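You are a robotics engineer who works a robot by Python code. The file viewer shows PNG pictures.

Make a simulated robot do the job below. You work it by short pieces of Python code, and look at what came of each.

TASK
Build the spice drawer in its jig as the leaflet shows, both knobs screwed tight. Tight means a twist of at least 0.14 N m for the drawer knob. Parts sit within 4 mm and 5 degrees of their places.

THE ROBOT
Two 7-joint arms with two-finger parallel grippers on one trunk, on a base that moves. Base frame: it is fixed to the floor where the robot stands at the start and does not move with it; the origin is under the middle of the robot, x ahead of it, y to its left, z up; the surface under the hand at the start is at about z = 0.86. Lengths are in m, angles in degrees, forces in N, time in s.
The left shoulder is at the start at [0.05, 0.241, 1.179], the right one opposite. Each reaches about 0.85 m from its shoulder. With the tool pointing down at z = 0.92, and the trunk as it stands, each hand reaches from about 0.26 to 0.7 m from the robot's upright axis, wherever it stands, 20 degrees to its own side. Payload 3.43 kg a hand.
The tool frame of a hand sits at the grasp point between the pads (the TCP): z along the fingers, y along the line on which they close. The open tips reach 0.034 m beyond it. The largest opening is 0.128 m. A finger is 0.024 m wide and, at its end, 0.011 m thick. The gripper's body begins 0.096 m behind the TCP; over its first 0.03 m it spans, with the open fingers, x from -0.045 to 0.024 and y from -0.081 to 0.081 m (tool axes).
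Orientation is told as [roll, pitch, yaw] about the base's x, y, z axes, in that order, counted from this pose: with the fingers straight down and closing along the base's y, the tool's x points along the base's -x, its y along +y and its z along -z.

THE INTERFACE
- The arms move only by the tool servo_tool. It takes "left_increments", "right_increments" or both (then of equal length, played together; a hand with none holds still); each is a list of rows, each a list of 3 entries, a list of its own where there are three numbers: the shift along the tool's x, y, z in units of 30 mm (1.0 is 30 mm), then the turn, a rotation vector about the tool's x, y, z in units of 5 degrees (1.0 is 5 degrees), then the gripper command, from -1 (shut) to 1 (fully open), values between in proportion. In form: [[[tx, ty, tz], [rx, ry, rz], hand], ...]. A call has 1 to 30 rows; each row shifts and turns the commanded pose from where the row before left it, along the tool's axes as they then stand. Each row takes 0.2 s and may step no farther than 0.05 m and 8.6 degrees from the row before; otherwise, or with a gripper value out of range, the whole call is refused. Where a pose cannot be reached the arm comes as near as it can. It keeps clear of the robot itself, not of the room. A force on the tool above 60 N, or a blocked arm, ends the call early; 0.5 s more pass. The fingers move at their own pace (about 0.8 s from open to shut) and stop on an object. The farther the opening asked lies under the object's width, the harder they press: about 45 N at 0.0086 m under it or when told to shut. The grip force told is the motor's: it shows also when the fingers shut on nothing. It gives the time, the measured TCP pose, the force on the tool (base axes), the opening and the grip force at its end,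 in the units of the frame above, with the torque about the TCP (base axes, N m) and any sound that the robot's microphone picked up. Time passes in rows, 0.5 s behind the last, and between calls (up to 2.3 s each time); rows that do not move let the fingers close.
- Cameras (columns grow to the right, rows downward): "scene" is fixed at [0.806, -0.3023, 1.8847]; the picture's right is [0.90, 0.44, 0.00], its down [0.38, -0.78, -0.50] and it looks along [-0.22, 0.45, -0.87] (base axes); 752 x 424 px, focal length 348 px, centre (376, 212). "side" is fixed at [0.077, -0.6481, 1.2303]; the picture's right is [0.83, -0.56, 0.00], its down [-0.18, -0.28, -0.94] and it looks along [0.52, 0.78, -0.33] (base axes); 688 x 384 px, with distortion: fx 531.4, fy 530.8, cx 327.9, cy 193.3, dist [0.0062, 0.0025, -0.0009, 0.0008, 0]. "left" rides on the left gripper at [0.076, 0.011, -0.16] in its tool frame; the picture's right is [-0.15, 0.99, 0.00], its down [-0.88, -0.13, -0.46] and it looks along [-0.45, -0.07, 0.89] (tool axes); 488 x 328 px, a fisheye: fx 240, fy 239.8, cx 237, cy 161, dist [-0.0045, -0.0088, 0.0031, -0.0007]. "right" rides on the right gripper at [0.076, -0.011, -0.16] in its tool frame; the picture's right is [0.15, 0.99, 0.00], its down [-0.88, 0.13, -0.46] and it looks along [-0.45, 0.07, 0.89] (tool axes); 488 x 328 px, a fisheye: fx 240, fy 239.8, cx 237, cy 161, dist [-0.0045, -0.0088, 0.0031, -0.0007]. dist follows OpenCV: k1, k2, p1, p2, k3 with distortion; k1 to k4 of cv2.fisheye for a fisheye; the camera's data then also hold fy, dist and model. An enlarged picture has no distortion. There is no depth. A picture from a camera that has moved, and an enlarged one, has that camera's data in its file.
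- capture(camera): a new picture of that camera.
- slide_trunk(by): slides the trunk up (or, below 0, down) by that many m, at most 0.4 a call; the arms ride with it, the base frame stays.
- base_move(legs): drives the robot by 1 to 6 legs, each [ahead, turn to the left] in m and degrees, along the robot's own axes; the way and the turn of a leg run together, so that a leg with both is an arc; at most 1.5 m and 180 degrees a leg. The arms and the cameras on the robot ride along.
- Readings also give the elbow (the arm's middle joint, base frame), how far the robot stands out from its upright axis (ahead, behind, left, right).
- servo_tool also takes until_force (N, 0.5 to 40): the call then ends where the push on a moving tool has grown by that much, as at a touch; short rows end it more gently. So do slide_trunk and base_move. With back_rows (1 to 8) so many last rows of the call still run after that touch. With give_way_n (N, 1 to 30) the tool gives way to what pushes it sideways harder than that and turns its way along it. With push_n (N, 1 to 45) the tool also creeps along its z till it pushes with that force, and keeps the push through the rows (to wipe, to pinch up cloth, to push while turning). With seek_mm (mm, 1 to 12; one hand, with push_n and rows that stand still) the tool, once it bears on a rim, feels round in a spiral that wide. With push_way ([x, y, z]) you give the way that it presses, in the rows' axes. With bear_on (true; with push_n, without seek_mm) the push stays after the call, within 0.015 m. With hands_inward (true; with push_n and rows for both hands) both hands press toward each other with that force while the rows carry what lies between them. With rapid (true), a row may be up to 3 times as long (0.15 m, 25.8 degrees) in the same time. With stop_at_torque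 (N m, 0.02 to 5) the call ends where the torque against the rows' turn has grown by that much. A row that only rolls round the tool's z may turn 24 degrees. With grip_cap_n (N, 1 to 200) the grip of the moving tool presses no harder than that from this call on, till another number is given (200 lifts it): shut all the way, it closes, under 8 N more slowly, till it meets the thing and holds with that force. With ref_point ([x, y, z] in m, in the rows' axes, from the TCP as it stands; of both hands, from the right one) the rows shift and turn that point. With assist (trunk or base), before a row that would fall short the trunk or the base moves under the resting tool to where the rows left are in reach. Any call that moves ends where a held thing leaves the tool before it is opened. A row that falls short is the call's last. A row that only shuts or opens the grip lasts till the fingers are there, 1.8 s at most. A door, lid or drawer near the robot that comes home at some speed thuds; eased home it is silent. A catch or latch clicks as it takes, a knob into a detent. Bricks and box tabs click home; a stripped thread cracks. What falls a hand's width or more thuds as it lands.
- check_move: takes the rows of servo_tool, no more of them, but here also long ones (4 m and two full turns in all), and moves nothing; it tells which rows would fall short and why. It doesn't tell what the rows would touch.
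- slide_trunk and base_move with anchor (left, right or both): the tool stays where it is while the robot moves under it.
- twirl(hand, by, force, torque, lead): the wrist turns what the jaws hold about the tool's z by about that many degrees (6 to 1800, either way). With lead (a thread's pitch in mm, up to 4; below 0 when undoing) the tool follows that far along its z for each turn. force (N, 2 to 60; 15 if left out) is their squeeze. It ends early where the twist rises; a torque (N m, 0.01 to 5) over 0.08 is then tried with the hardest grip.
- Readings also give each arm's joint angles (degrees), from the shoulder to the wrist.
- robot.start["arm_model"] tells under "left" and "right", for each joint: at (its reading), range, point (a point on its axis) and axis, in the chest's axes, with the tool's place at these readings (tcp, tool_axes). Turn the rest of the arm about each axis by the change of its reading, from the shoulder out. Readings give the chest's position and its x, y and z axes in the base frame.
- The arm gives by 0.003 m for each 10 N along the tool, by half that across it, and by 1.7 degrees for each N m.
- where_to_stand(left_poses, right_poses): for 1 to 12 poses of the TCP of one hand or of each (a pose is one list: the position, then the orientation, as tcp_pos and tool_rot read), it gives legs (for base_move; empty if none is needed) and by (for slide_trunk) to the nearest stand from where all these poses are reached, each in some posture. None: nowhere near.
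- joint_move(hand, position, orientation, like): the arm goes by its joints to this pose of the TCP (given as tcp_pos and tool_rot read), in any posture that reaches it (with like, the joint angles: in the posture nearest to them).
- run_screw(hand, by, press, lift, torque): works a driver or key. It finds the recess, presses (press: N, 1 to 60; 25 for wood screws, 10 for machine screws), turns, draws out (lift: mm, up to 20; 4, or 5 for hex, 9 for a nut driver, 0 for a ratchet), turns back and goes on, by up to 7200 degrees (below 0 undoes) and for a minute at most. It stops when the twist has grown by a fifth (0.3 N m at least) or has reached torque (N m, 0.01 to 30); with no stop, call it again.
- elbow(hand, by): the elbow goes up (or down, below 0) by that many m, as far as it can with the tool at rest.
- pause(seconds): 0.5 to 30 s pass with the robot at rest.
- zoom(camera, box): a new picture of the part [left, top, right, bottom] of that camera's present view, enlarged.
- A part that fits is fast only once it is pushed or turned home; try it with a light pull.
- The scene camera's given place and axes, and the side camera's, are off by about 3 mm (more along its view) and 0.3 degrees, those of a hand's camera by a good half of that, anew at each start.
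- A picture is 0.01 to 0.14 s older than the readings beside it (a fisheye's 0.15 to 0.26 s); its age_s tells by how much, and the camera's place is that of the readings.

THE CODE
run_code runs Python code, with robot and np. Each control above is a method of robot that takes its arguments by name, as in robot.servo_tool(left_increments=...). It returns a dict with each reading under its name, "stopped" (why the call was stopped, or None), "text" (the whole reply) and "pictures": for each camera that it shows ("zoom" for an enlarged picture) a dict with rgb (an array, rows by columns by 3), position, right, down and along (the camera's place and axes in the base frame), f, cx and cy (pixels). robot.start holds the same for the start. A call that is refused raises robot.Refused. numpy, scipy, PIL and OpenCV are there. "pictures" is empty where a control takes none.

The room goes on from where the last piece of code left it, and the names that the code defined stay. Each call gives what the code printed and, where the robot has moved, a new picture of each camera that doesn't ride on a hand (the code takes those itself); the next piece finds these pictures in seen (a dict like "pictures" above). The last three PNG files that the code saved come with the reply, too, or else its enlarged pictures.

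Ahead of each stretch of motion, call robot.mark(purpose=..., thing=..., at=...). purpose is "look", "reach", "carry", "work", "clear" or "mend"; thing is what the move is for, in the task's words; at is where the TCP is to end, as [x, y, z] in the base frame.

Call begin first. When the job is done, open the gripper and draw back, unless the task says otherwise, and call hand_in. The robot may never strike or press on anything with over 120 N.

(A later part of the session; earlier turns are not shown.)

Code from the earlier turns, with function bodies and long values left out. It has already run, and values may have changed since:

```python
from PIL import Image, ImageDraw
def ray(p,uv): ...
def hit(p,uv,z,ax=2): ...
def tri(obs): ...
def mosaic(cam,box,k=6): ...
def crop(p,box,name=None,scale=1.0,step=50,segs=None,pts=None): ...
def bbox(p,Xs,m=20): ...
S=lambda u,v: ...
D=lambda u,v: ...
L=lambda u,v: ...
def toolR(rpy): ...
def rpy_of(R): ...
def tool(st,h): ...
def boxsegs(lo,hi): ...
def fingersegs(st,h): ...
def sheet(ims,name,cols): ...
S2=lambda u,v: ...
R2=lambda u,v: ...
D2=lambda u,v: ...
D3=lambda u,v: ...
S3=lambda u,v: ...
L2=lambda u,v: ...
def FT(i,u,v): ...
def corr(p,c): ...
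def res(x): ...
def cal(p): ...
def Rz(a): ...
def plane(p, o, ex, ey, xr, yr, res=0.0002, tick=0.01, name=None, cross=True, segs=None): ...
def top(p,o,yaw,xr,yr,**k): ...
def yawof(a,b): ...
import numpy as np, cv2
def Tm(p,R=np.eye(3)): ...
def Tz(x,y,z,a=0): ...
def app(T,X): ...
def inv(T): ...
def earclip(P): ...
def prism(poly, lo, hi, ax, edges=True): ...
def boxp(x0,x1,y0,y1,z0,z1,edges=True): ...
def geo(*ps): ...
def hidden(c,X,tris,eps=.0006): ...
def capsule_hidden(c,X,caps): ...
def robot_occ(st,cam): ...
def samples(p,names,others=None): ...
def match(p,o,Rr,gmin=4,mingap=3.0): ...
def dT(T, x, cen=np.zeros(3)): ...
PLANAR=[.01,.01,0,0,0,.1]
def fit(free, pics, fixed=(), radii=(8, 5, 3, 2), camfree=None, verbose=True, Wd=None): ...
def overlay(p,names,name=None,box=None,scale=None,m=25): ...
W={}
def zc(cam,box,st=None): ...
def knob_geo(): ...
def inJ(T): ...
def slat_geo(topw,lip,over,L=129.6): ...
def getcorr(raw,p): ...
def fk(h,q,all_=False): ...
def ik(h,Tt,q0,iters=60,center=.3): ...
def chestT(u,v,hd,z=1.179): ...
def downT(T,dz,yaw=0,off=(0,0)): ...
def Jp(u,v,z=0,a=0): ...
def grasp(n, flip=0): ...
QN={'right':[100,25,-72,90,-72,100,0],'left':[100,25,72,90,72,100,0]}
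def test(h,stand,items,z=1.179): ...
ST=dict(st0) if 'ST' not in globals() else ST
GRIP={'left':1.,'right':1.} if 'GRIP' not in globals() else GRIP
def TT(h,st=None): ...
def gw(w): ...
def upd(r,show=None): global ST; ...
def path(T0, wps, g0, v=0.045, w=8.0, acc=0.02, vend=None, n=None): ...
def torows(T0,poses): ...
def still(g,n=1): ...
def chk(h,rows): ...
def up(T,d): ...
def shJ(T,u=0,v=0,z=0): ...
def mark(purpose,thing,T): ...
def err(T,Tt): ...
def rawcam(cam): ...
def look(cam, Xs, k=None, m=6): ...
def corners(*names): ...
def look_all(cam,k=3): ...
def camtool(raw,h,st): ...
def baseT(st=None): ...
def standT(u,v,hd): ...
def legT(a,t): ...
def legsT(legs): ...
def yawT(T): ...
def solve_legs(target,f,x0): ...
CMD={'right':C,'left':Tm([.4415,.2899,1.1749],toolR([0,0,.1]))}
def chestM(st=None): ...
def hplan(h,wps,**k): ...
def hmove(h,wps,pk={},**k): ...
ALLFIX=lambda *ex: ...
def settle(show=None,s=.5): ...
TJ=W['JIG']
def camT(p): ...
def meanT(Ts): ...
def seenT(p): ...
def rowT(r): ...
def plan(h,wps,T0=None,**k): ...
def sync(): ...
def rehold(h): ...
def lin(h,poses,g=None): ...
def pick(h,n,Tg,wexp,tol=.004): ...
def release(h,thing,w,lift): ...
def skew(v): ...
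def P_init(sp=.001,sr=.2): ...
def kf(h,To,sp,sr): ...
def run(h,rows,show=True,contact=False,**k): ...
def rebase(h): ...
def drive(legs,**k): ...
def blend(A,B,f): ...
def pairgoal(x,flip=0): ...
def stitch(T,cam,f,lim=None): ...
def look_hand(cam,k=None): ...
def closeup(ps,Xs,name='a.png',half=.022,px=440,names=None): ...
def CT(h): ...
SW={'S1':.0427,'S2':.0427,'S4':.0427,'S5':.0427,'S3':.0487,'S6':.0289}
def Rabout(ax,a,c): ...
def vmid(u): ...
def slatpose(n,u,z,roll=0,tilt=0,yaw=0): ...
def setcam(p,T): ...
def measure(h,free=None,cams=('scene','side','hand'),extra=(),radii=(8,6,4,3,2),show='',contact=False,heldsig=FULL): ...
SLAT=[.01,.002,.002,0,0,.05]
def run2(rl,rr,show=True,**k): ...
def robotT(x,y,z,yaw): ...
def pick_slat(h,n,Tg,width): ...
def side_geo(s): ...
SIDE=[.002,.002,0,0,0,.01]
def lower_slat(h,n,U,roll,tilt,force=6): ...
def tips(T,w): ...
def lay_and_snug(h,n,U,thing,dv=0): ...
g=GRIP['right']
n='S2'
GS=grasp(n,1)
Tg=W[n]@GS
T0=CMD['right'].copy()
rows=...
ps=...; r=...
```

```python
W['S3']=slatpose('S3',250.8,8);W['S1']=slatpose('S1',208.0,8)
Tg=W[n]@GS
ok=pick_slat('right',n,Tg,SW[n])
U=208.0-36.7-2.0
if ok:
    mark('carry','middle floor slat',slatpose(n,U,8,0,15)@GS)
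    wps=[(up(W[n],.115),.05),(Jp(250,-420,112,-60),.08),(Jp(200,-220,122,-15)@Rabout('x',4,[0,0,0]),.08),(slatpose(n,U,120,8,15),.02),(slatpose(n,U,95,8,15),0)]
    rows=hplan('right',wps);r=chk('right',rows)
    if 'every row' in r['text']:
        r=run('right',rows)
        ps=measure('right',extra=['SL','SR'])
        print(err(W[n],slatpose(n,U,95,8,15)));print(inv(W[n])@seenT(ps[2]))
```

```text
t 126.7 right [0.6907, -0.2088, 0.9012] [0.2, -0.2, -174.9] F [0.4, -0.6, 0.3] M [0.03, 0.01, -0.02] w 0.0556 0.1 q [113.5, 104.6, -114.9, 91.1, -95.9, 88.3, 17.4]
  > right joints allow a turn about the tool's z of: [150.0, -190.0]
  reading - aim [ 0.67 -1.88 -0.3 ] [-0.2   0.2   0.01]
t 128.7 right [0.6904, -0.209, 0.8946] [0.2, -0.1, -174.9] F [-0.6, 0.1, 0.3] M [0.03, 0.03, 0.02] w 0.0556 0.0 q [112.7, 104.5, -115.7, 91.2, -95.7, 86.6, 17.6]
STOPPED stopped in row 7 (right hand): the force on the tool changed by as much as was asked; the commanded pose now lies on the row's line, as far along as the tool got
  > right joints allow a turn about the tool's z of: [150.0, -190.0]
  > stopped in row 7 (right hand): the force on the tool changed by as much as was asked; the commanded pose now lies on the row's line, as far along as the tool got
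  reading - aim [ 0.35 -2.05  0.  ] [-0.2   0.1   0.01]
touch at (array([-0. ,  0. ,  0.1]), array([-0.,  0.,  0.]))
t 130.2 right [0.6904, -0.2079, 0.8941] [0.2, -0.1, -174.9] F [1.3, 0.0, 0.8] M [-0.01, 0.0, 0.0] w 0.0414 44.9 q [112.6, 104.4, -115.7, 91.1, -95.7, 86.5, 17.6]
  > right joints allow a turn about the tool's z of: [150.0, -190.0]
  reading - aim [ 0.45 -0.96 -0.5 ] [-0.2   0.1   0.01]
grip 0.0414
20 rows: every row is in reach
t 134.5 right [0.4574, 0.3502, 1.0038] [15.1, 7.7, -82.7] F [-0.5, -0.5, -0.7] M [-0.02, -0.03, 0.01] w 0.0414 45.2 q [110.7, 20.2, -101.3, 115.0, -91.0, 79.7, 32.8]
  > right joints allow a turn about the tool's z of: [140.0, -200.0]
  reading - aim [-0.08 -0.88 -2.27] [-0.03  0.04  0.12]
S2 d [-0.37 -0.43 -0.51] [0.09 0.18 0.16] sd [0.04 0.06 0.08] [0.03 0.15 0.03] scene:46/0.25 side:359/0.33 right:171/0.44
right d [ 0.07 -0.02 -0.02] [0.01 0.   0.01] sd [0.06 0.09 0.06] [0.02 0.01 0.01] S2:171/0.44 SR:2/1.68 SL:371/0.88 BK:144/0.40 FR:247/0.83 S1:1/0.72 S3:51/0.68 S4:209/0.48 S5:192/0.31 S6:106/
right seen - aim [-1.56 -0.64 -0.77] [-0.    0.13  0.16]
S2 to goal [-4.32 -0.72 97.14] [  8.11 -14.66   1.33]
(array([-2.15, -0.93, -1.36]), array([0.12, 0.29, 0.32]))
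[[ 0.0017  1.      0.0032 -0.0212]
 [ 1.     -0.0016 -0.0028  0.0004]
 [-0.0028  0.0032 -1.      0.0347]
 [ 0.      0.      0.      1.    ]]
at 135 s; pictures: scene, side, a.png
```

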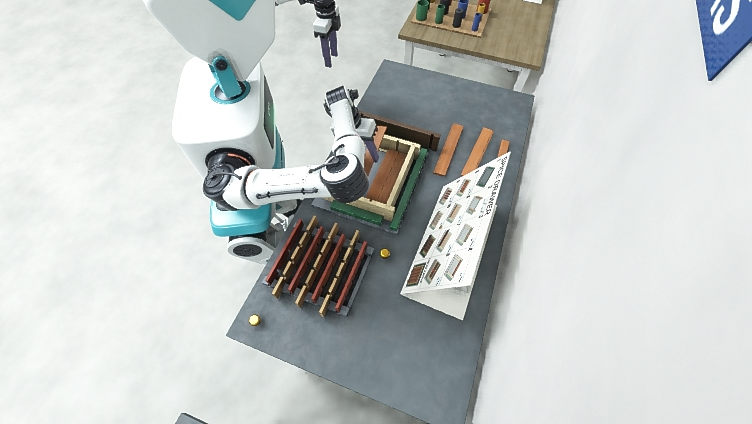

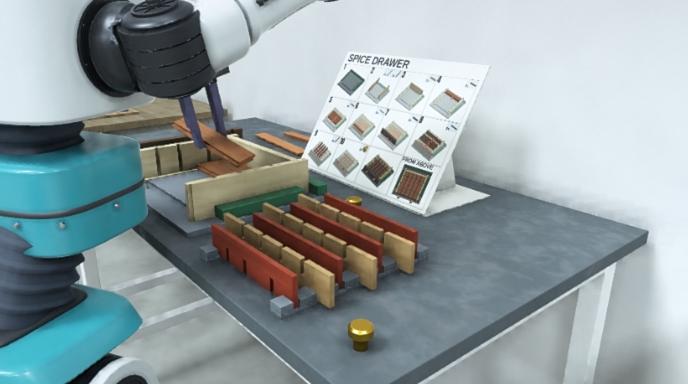

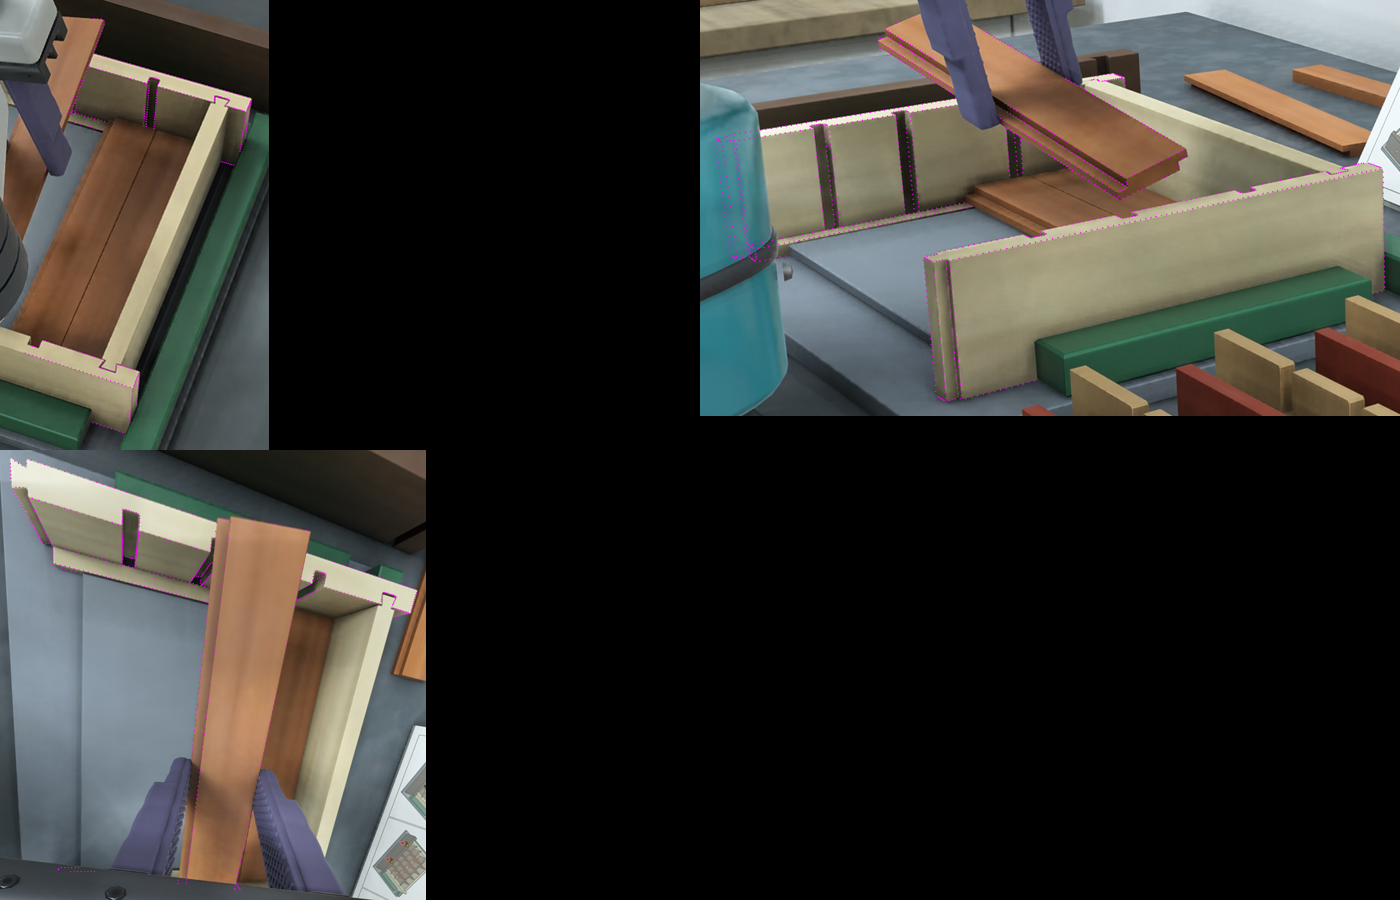

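```python
def lower_slat(h,n,U,roll,tilt,force=9,dv=0):
    poses=[blend(W[n],slatpose(n,U,93,roll,tilt),.6),slatpose(n,U,91,roll,tilt)]
    poses+=[shJ(slatpose(n,U,z,roll*f,tilt),0,dv*(1-f),0) for z,f in((86,1),(77,1),(68,1),(58,1),(50,1),(44,1),(37,.8),(30,.55),(24,.3),(19,.1),(15,0),(12,0),(10.5,0),(9,0),(7.5,0),(6,0),(4.5,0))]
    rows=lin(h,poses);r=chk(h,rows)
    if 'every row' in r['text']:
        r=run(h,rows,until_force=force,contact=True);print(err(W[n],slatpose(n,U,8,0,tilt)))
lower_slat('right',n,U,8,15,dv=.5)
ps=measure('right',extra=['SL','SR','S1'],contact=True)
print(err(W[n],slatpose(n,U,8,0,15)),tips(seenT(ps[2]),.0427))
```

```text
19 rows: every row is in reach
t 140.5 right [0.4575, 0.356, 0.9197] [15.5, 0.1, -85.0] F [0.3, 0.8, 1.2] M [0.03, 0.0, 0.0] w 0.0414 44.6 q [102.8, 11.5, -109.4, 107.3, -95.9, 79.1, 35.5]
STOPPED stopped in row 19 (right hand): the force on the tool changed by as much as was asked; the commanded pose now lies on the row's line, as far along as the tool got
  > right joints allow a turn about the tool's z of: [150.0, -200.0]
  > stopped in row 19 (right hand): the force on the tool changed by as much as was asked; the commanded pose now lies on the row's line, as far along as the tool got
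  reading - aim [-0.82 -0.79  0.  ] [ 0.23 -0.18  0.16]
(array([0.  , 0.5 , 0.81]), array([ 0., -0.,  0.]))
S2 d [1.11 0.52 0.31] [-0.04 -0.32 -0.2 ] sd [0.1  0.07 0.23] [0.15 0.25 0.05] scene:41/0.30 side:122/0.36 right:127/0.36
right d [ 0.07 -0.04 -0.04] [ 0.02  0.02 -0.01] sd [0.06 0.09 0.04] [0.03 0.01 0.01] S2:127/0.36 SL:310/1.24 BK:147/0.41 FR:5/1.90 S1:6/1.79 S3:60/0.61 S4:30/0.46 JIG:167/0.91
right seen - aim [-1.8  -1.39  0.8 ] [ 0.36 -0.06  0.14]
S2 to goal [-2.81 -0.66 13.33] [  0.3  -15.38  -0.08]
(array([-0.65, -0.21,  1.87]), array([ 0.31, -0.38, -0.04])) [array([167.4,  -0.4,  21.4]), array([126.2,  -0.3,  10. ])]
at 141 s; pictures: scene, side, a.png
```

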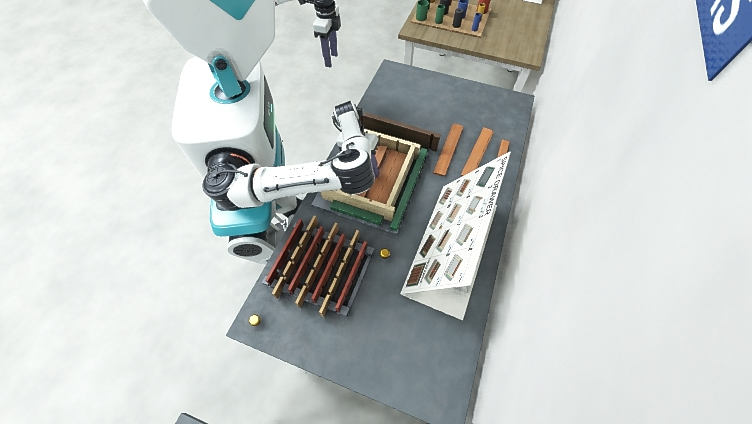

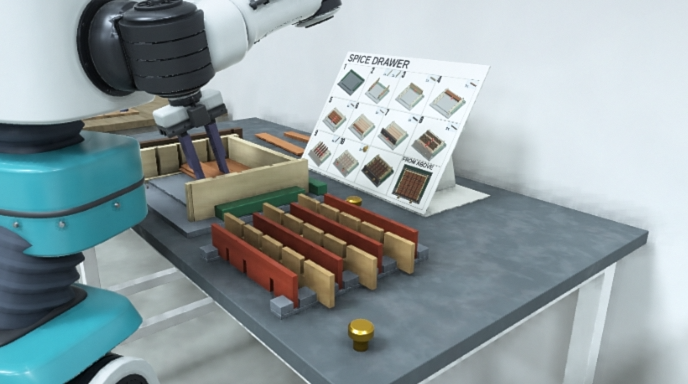

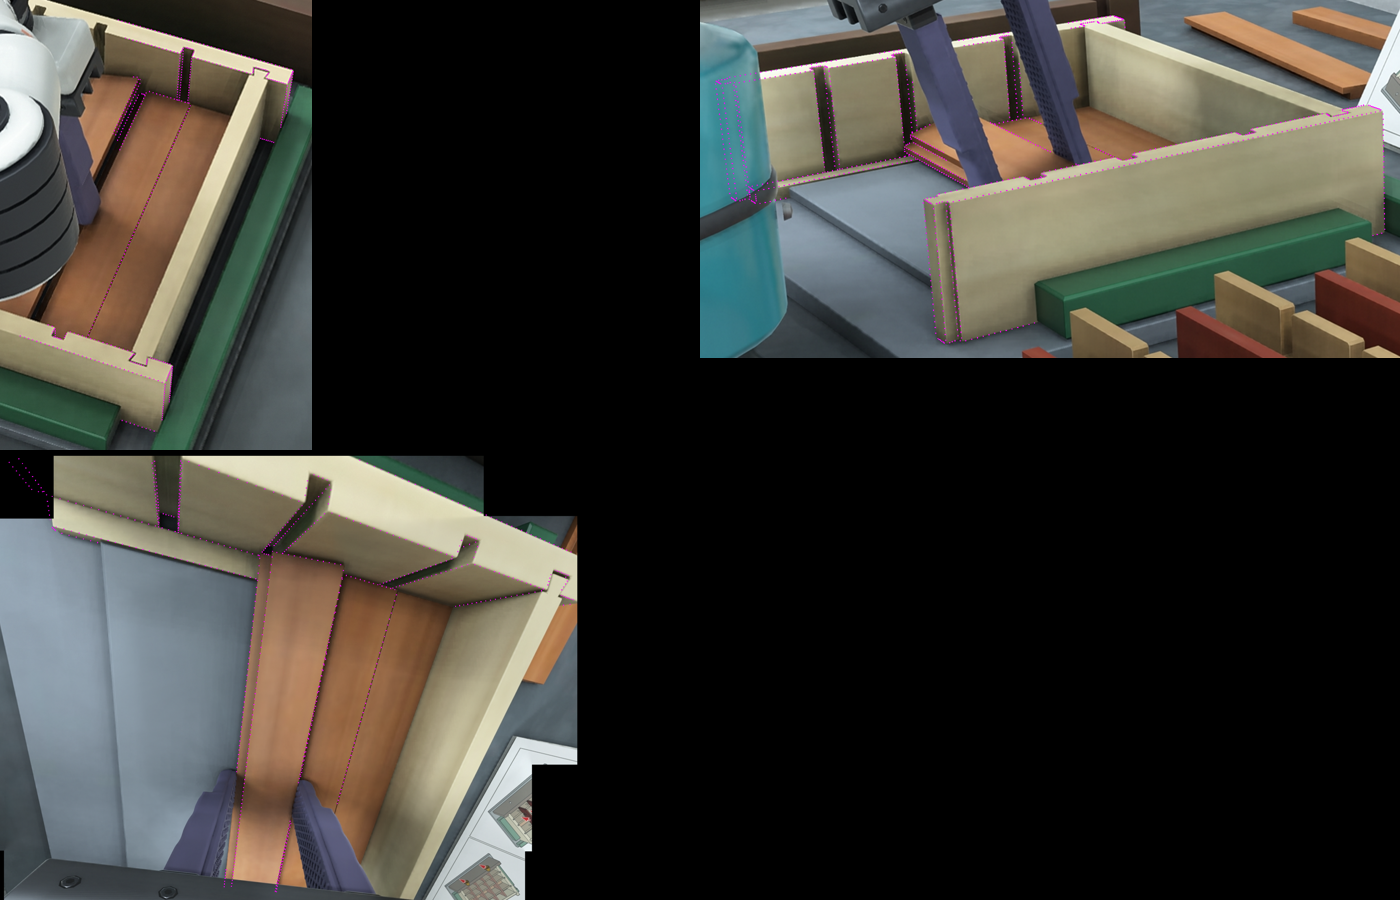

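```python
lay_and_snug('right',n,U-.5,'middle floor slat')
ps=measure('right',free={n:SLAT},extra=['SL','SR'],contact=True)
print(inJ(W[n]),tips(seenT(ps[2]),.0477))
```

```text
t 141.7 right [0.4596, 0.3546, 0.9203] [15.5, 0.1, -85.0] F [2.2, 0.2, 1.7] M [-0.04, -0.05, 0.0] w 0.0472 0.1 q [102.8, 11.8, -109.3, 107.3, -95.9, 79.2, 35.4]
  > right joints allow a turn about the tool's z of: [150.0, -200.0]
  reading - aim [ 1.15 -2.37 -0.4 ] [ 0.23 -0.18  0.16]
t 143.5 right [0.4633, 0.3547, 0.9204] [15.2, 0.1, -85.0] F [-2.2, 0.1, -0.1] M [-0.01, 0.1, 0.0] w 0.0476 0.1 q [102.7, 12.3, -109.3, 106.9, -95.8, 79.0, 34.4]
STOPPED stopped in row 6 (right hand): the force on the tool changed by as much as was asked; the commanded pose now lies on the row's line, as far along as the tool got
  > right joints allow a turn about the tool's z of: [140.0, -200.0]
  > stopped in row 6 (right hand): the force on the tool changed by as much as was asked; the commanded pose now lies on the row's line, as far along as the tool got
  reading - aim [ 0.  -2.6 -0.3] [0.23 0.12 0.16]
pushed [ 4.84 -0.    0.  ]
S2 d [ 0.15 -0.2  -0.13] [ 0.    0.   -0.04] sd [0.05 0.1  0.08] [0.   0.   0.03] scene:21/0.61 side:93/0.53 right:239/0.41
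right d [ 0.11 -0.08 -0.02] [0.02 0.01 0.  ] sd [0.06 0.09 0.04] [0.03 0.01 0.01] S2:239/0.41 SL:329/1.23 BK:155/0.51 FR:4/2.00 S1:7/1.92 S3:58/0.64 S4:40/0.68 JIG:168/0.88
right seen - aim [-1.29 -1.5   0.61] [0.33 0.05 0.13]
S2 to goal [ 1.43 -0.66  0.27] [ 0.    0.   -0.04]
(array([171.43,  -0.66,   7.87]), array([ 0.  ,  0.  , -0.04])) [array([175.1,  -0.5,  22.8]), array([129.1,  -0.4,  10.2])]
at 144 s; pictures: scene, side, a.png
```

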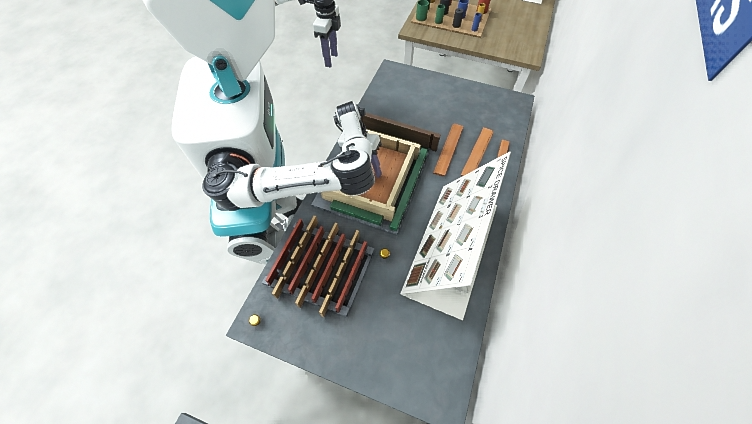

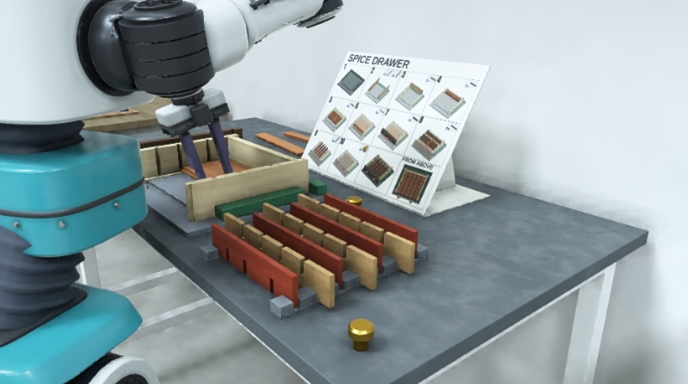

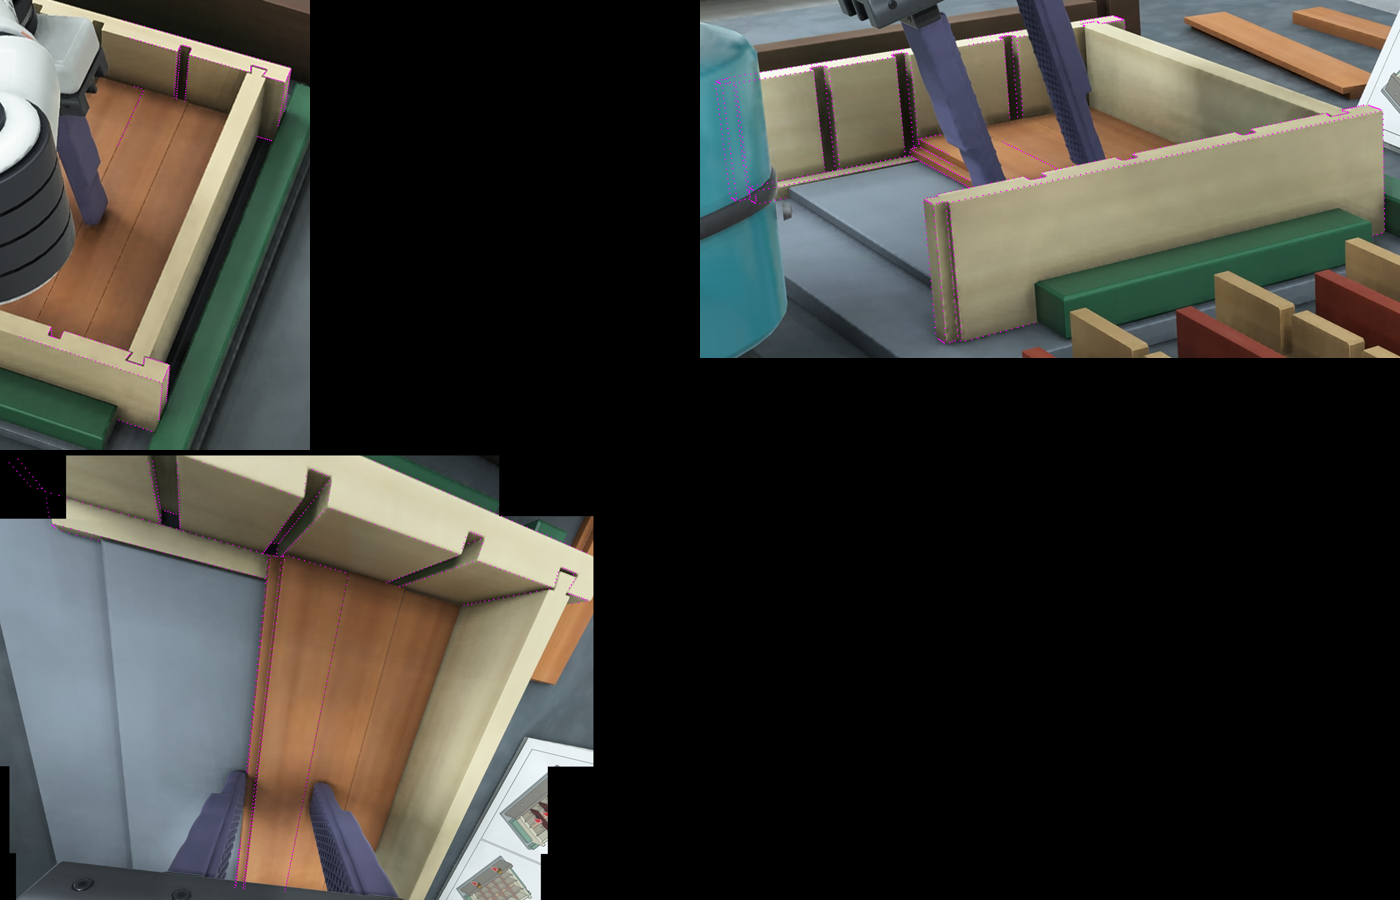

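```python
T0=CMD['right'].copy();park=robotT(.33,-.27,1.08,-120)
mark('clear','middle floor slat',park)
rows=plan('right',[(shJ(T0,-4,0,5),.004,None),(shJ(T0,-10,0,125),.05,None),(park,0,None)])
r=chk('right',rows)
if 'every row' in r['text']:
    r=run('right',rows);settle();ST['rest']=ST['time']
    a=zc('side',[0,200,260,384]);b=zc('scene',[170,150,330,280])
    Image.fromarray(a['rgb']).resize((1376,768),Image.BICUBIC).save('a.png');Image.fromarray(b['rgb']).resize((1504,848),Image.BICUBIC).save('b.png')
```

```text
11 rows: every row is in reach
t 146.6 right [0.5219, 0.1076, 1.0811] [-0.2, 0.0, -85.1] F [-1.3, -0.7, -1.2] M [0.0, 0.01, -0.04] w 0.0473 0.1 q [116.9, 67.5, -91.8, 126.7, -67.5, 102.0, 1.3]
  > right joints allow a turn about the tool's z of: [170.0, -170.0]
  reading - aim [-0.92 -2.67  1.1 ] [0.   0.2  0.26]
at 147 s; pictures: scene, side, a.png, b.png
```

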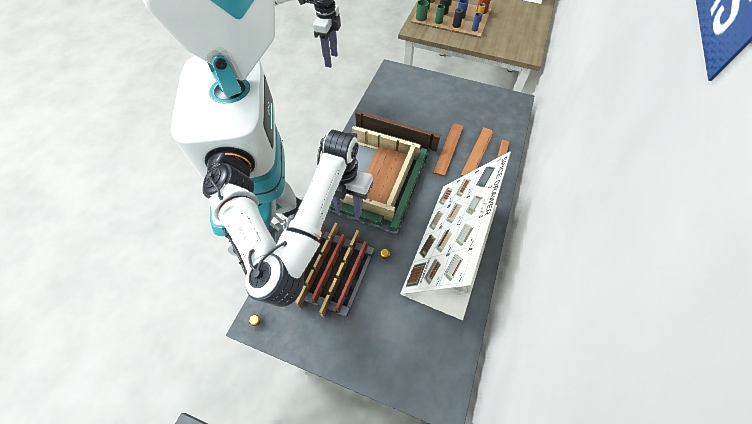

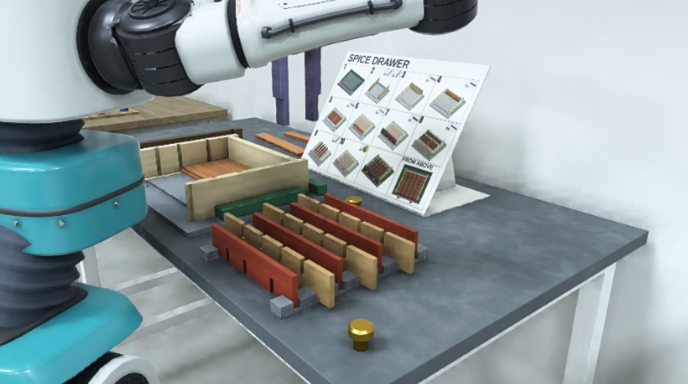

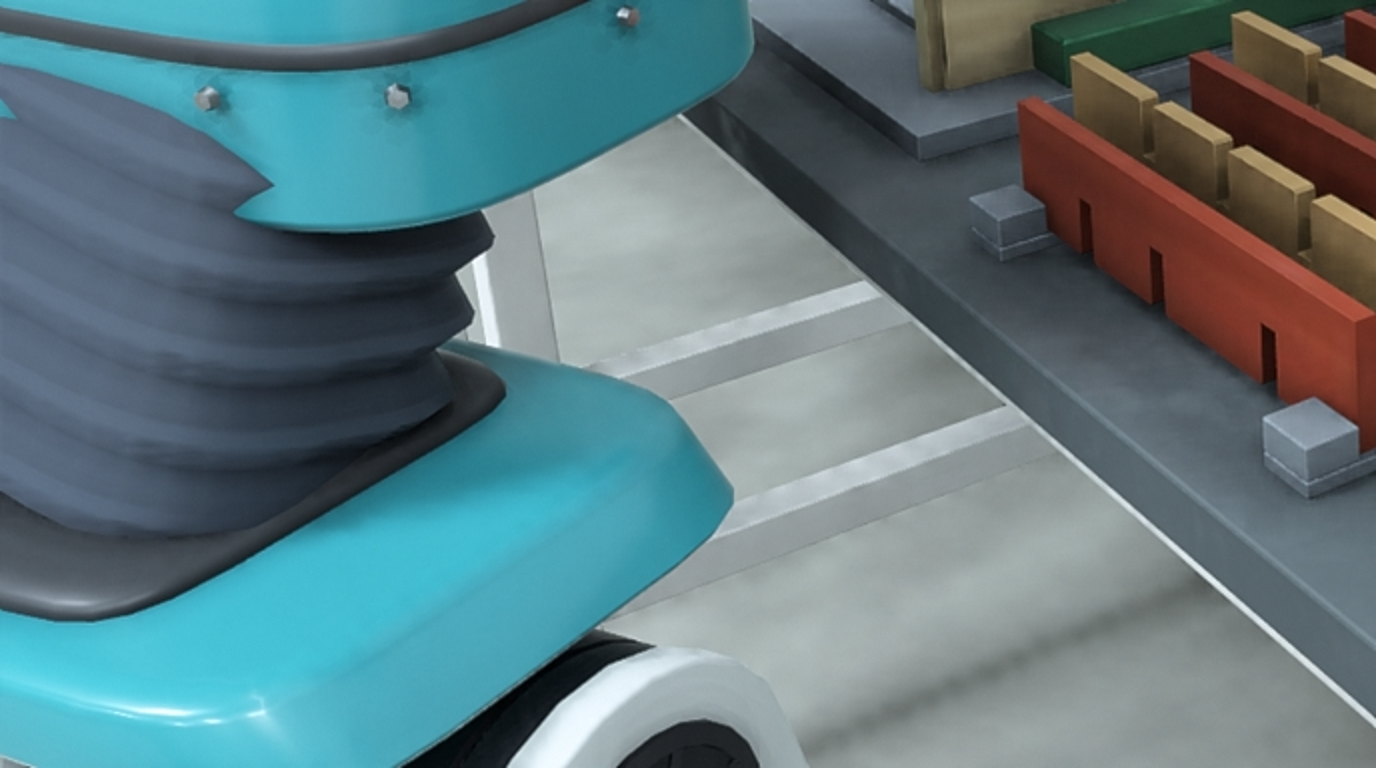

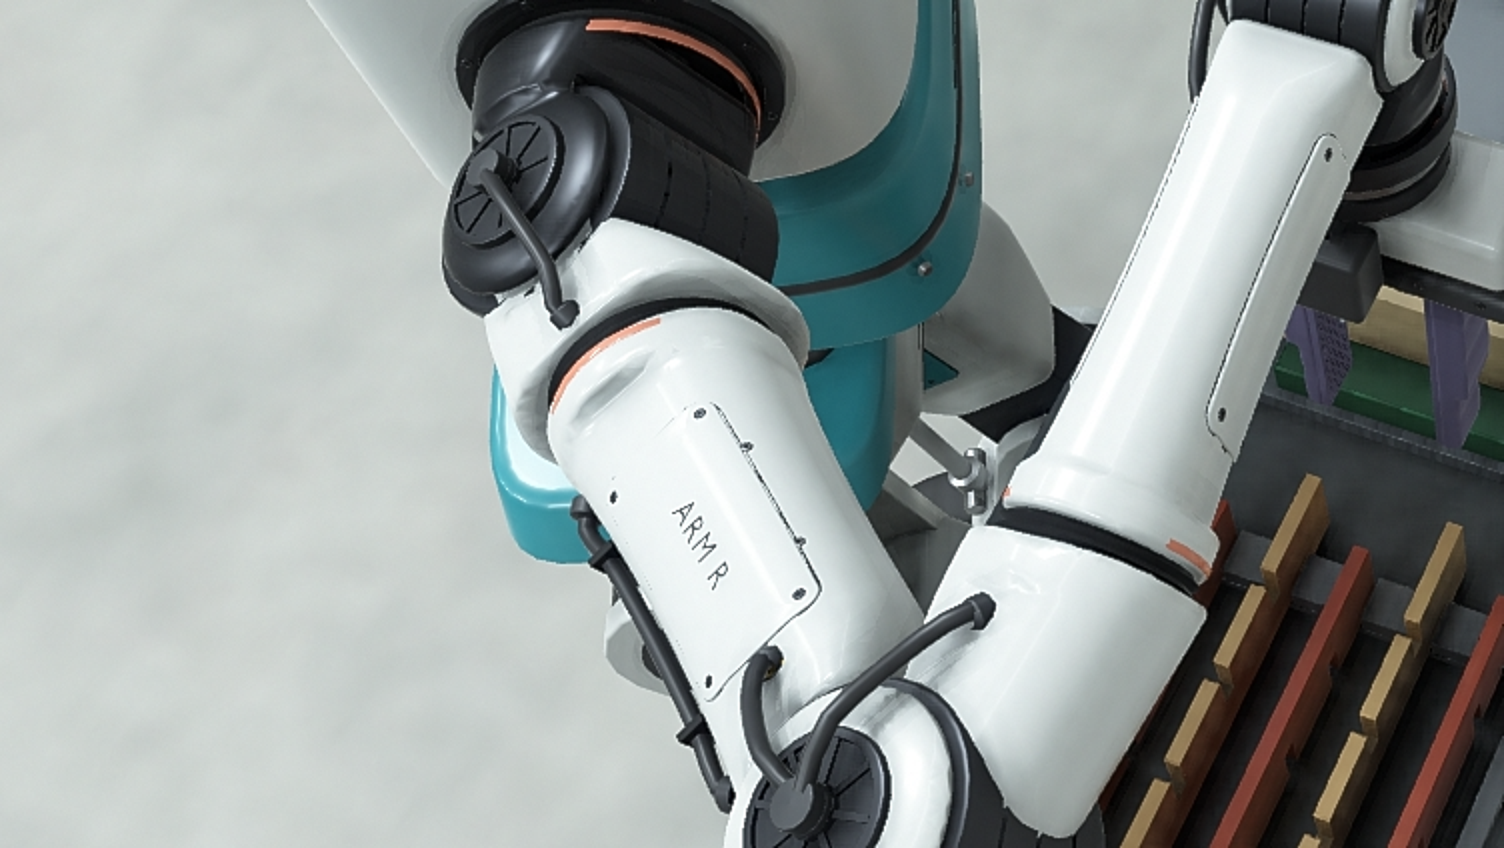

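```python
Cm=chestM();Cm[2,3]=0
X,e=tri([(a,(250/2,712/2)),(b,(503/2,492/2))]);print(app(inv(Cm),X),e)
for uv in[(733,497),(670,405),(500,650),(400,765),(255,715),(720,530)]: print(uv,[app(inv(Cm),hit(a,(uv[0]/2,uv[1]/2),z)) for z in(.74,.78,.82)])
for uv in[(515,560),(490,460),(885,440),(880,490)]: print(uv,[app(inv(Cm),hit(b,(uv[0]/2,uv[1]/2),z)) for z in(.74,.78,.82)])
X,e=tri([(a,(397/2,97/2)),(b,(924/2,268/2))]);print('screw',app(inv(Cm),X),e)
X,e=tri([(a,(627/2,17/2)),(b,(924/2,268/2))]);print('screw',app(inv(Cm),X),e)
# table edge and apron
for uv in[(1020,415),(700,130)]: print([app(inv(TJ),hit(a,(uv[0]/2,uv[1]/2),z)) for z in(.83,.8,.78)])
```

```text
[-0.1307 -0.1379  0.8431] [0.004216238073766607, 0.004216238073766566]
(733, 497) [array([ 0.1258, -0.0757,  0.74  ]), array([ 0.0773, -0.122 ,  0.78  ]), array([ 0.0288, -0.1682,  0.82  ])]
(670, 405) [array([ 0.1731, -0.0028,  0.74  ]), array([ 0.1207, -0.055 ,  0.78  ]), array([ 0.0683, -0.1073,  0.82  ])]
(500, 650) [array([ 0.0161, -0.0646,  0.74  ]), array([-0.0234, -0.1118,  0.78  ]), array([-0.063, -0.159,  0.82 ])]
(400, 765) [array([-0.0432, -0.0808,  0.74  ]), array([-0.0778, -0.1266,  0.78  ]), array([-0.1125, -0.1725,  0.82  ])]
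(255, 715) [array([-0.0422, -0.0143,  0.74  ]), array([-0.0769, -0.0656,  0.78  ]), array([-0.1117, -0.1169,  0.82  ])]
(720, 530) [array([ 0.1053, -0.0865,  0.74  ]), array([ 0.0585, -0.1319,  0.78  ]), array([ 0.0117, -0.1773,  0.82  ])]
(515, 560) [array([-0.1691, -0.1157,  0.74  ]), array([-0.1517, -0.1385,  0.78  ]), array([-0.1342, -0.1613,  0.82  ])]
(490, 460) [array([-0.1884, -0.048 ,  0.74  ]), array([-0.1702, -0.0732,  0.78  ]), array([-0.1521, -0.0984,  0.82  ])]
(885, 440) [array([ 0.0354, -0.0693,  0.74  ]), array([ 0.0457, -0.0937,  0.78  ]), array([ 0.056 , -0.1182,  0.82  ])]
(880, 490) [array([ 0.0326, -0.1019,  0.74  ]), array([ 0.0429, -0.1252,  0.78  ]), array([ 0.0533, -0.1485,  0.82  ])]
screw [ 0.077  -0.0332  0.9067] [0.03526549327730663, 0.03526549327730651]
screw [ 0.1027 -0.0899  0.9485] [0.010064569498906691, 0.010064569498906651]
[array([-0.0387, -0.3386, -0.0415]), array([-0.0169, -0.2914, -0.0715]), array([-0.0023, -0.2599, -0.0915])]
[array([-0.0362, -0.023 , -0.0415]), array([-0.0142,  0.048 , -0.0715]), array([ 0.0005,  0.0953, -0.0915])]
at 147 s; pictures: none, as the robot has not moved
```

```python
SB=standT(-.245,.32,-70)
QN['left']=[100,25,-72,90,100,-90,0]
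test('left',(-.245,.32,-70),[('S4',1),('S5',1),('S6',1)])
legs=solve_legs(SB,lambda x:[[-.04,x[0]],[x[1],0],[0,x[2]]],[-120,-.47,22]);print(legs)
T=baseT()
for a_,t in legs:
    for k in range(3):
        T=T@legT(a_/3,t/3);A=inv(TJ)@T
        print(np.round(A[:2,3],3),round(yawT(A)),[np.round(app(A@inv(baseT()),CMD[h][:3,3]),2) for h in CMD])
```

```text
S4 1   e0.000 [ 47 105 -65 106  95 -71 -19] d0.399  e0.000 [ 88  52 -93 112  87 -86  40] d0.374
S5 1   e0.000 [ 51  97 -66  79  97 -77 136] d0.496  e0.000 [ 90  48 -95 114  88 -85  47] d0.365
S6 1   e0.000 [ 71  74 -71  38  86 -86 -56] d0.590  e0.000 [ 90  44 -96 115  88 -85  52] d0.360
[[-0.04, -122.25], [-0.4788, 0.0], [0.0, 22.55]]
[-0.251 -0.178] -11 [array([ 0.02, -0.51,  0.21]), array([0.16, 0.15, 0.2 ])]
[-0.262 -0.171] -52 [array([-0.27, -0.6 ,  0.21]), array([ 0.26, -0.19,  0.2 ])]
[-0.266 -0.158] -93 [array([-0.55, -0.47,  0.21]), array([ 0.12, -0.52,  0.2 ])]
[-0.259  0.001] -93 [array([-0.55, -0.31,  0.21]), array([ 0.12, -0.36,  0.2 ])]
[-0.252  0.161] -93 [array([-0.54, -0.15,  0.21]), array([ 0.13, -0.2 ,  0.2 ])]
[-0.245  0.32 ] -93 [array([-0.53,  0.01,  0.21]), array([ 0.14, -0.04,  0.2 ])]
[-0.245  0.32 ] -85 [array([-0.49, -0.03,  0.21]), array([0.18, 0.01, 0.2 ])]
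[-0.245  0.32 ] -78 [array([-0.44, -0.06,  0.21]), array([0.22, 0.07, 0.2 ])]
[-0.245  0.32 ] -70 [array([-0.39, -0.08,  0.21]), array([0.25, 0.14, 0.2 ])]
at 147 s; pictures: none, as the robot has not moved
```

```python
n='S4';GS=grasp(n,1)
mark('reach','middle floor slat',W[n]@GS)
r=drive(legs)
```

```text
t 159.0 left [0.532, 0.3907, 1.0683] [-0.1, 0.2, -102.5] F [0.1, -0.6, -0.2] M [0.0, 0.0, 0.02] w 0.056 0.1 q [98.0, 83.9, -75.0, 117.0, 101.8, -110.0, 10.3]
t 159.0 right [-0.128, 0.2571, 1.0805] [0.0, 0.0, 162.6] F [0.7, -0.1, 0.1] M [-0.02, 0.0, 0.0] w 0.0473 0.1 q [116.8, 67.6, -91.7, 126.8, -67.7, 102.0, 1.4]
STOPPED stopped in leg 3: the robot was blocked (the scanner: something stands in the base's way); the commanded pose is now the measured one
  > stops so far: 1
  > stopped in leg 3: the robot was blocked (the scanner: something stands in the base's way); the commanded pose is now the measured one
stand [-0.227   0.3136] -82.62315170068298 [0.396, 0.28, 0.61, 0.581] [0.0655, 0.6357, 1.1844]
at 159 s; pictures: scene, side
```

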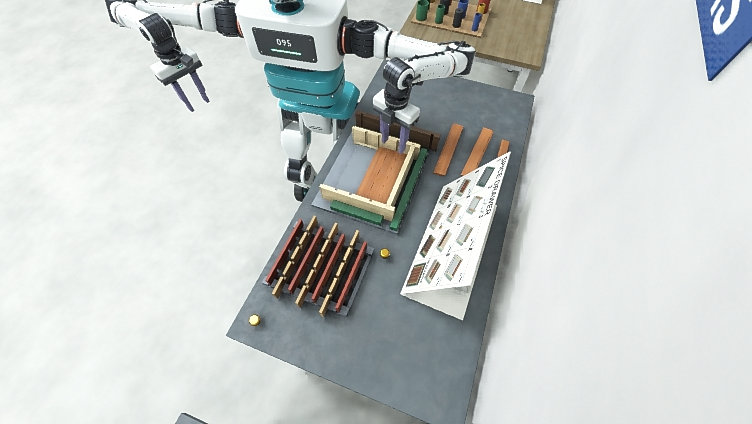

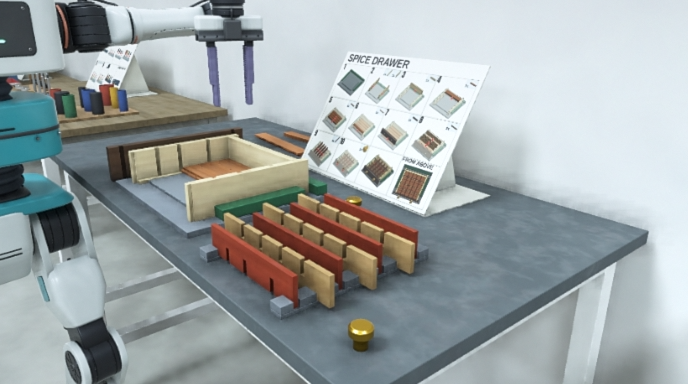

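```python
A=inv(TJ)@chestM();stand=(A[0,3],A[1,3],yawT(A))
test('left',stand,[('S4',1),('S5',1),('S6',1)],z=1.184)
for nn,U_ in(('S4',132.7),('S5',96),('S6',59)):
    for z,ro in((120,8),(8,0)):
        q,e,pts=ik('left',inv(chestM())@slatpose(nn,U_,z,ro,15)@grasp(nn,1),[90,45,-95,115,88,-85,50]);print(nn,z,np.round(q),round(e,4),pts[5])
Tg=W[n]@GS
rows=plan('left',[(up(Tg,.13),.06,gw(.056)),(up(Tg,.03),0,None)])
r=chk('left',rows)
if 'every row' in r['text']:
    r=run('left',rows)
    Wb=W[n].copy()
    ps=measure('left',free={n:PLANAR,'S5':PLANAR,'S6':PLANAR,'S2':SLAT,'SL':SIDE,'SR':SIDE},show='a-c')
    print(err(W[n],Wb),err(seenT(ps[2]),Tg),vmid(100))
```

```text
S4 1   e0.000 [ 56 126 -87 114  99 -59 -23] d0.366  e0.000 [ 80  72 -86 126  84 -88  47] d0.311
S5 1   e0.000 [ 54 119 -87  88 110 -63 131] d0.468  e0.000 [ 84  66 -90 128  84 -87  55] d0.302
S6 1   e0.000 [ 60 101 -83  55 108 -74 -54] d0.559  e0.000 [ 86  61 -93 129  84 -87  61] d0.298
S4 120 [ 118.   53. -109.  120.  105. -103.   56.] 0.0 [0.3825 0.2207 0.0719]
S4 8 [  94.   59. -103.  129.   79.  -95.   63.] 0.0 [ 0.3457  0.2248 -0.0376]
S5 120 [ 118.   47. -108.  120.  108. -100.   62.] 0.0 [0.3778 0.1843 0.0719]
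S5 8 [  97.   51. -106.  129.   82.  -93.   70.] 0.0 [ 0.341   0.1884 -0.0376]
S6 120 [ 118.   42. -108.  119.  110.  -98.   67.] 0.0 [0.374  0.1547 0.0701]
S6 8 [  98.   45. -107.  128.   84.  -92.   76.] 0.0 [ 0.3371  0.1588 -0.0394]
11 rows: every row is in reach
t 161.5 left [0.6721, 0.6078, 0.9274] [-0.3, -0.3, -86.3] F [0.7, 1.5, 14.0] M [-0.28, 0.59, -0.03] w 0.0553 0.1 q [82.3, 128.5, -89.6, 114.7, 92.4, -82.8, -22.8]
  > left joints allow a turn about the tool's z of: [150.0, -190.0]
  > stops so far: 1
  reading - aim [-0.14  0.61  2.9 ] [-0.29  0.31 -0.04]
S4 d [-0.06 -0.17  0.  ] [0.   0.   0.04] sd [0.07 0.09 0.  ] [0.   0.   0.04] scene:184/0.18 left:260/0.28
S5 d [ 0.   -0.11  0.  ] [0.   0.   0.07] sd [0.06 0.1  0.  ] [0.   0.   0.04] scene:106/0.27 side:273/0.28 left:305/0.23
S6 d [0.24 0.14 0.  ] [0.   0.   0.06] sd [0.11 0.13 0.  ] [0.   0.   0.06] scene:38/0.22 side:134/0.29 left:215/0.42
S2 d [-0.53  0.02  0.15] [0.   0.   0.04] sd [0.08 0.22 0.09] [0.   0.   0.07] scene:157/0.14 side:142/0.59
SL d [-0.02 -0.14  0.  ] [0.   0.   0.02] sd [0.03 0.05 0.  ] [0.   0.   0.04] scene:430/0.49 side:565/0.65
SR d [-0.02  0.04  0.  ] [ 0.    0.   -0.02] sd [0.04 0.05 0.  ] [0.   0.   0.03] scene:283/0.37 side:348/0.76
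left d [-0.53 -0.05  0.07] [ 0.04 -0.12 -0.02] sd [0.21 0.16 0.1 ] [0.04 0.04 0.02] S4:260/0.28 S5:305/0.23 S6:215/0.42 FR:116/0.59 JIG:50/0.50
left seen - aim [-1.81  1.2   1.87] [-0.47  0.61 -0.05]
S4 to goal [263.18 230.62 -19.64] [ 0.    0.   -1.32]
S5 to goal [364.26 253.61 -19.64] [  0.     0.   173.82]
S6 to goal [524.9  215.37 -19.64] [0.   0.   0.94]
S2 to goal [ 0.9  -0.59  0.42] [0. 0. 0.]
SL to goal [-0.03 -0.7  -0.22] [0.   0.   0.02]
SR to goal [-0.04 -0.3   0.02] [ 0.    0.   -0.05]
(array([-0.08, -0.17,  0.  ]), array([0.  , 0.  , 0.04])) (array([-1.9 ,  1.49, 32.72]), array([-0.47,  0.64, -0.05])) (np.float64(-0.48617965491871473), np.float64(260.33996074497657))
at 162 s; pictures: scene, side, a.png, c.png
```

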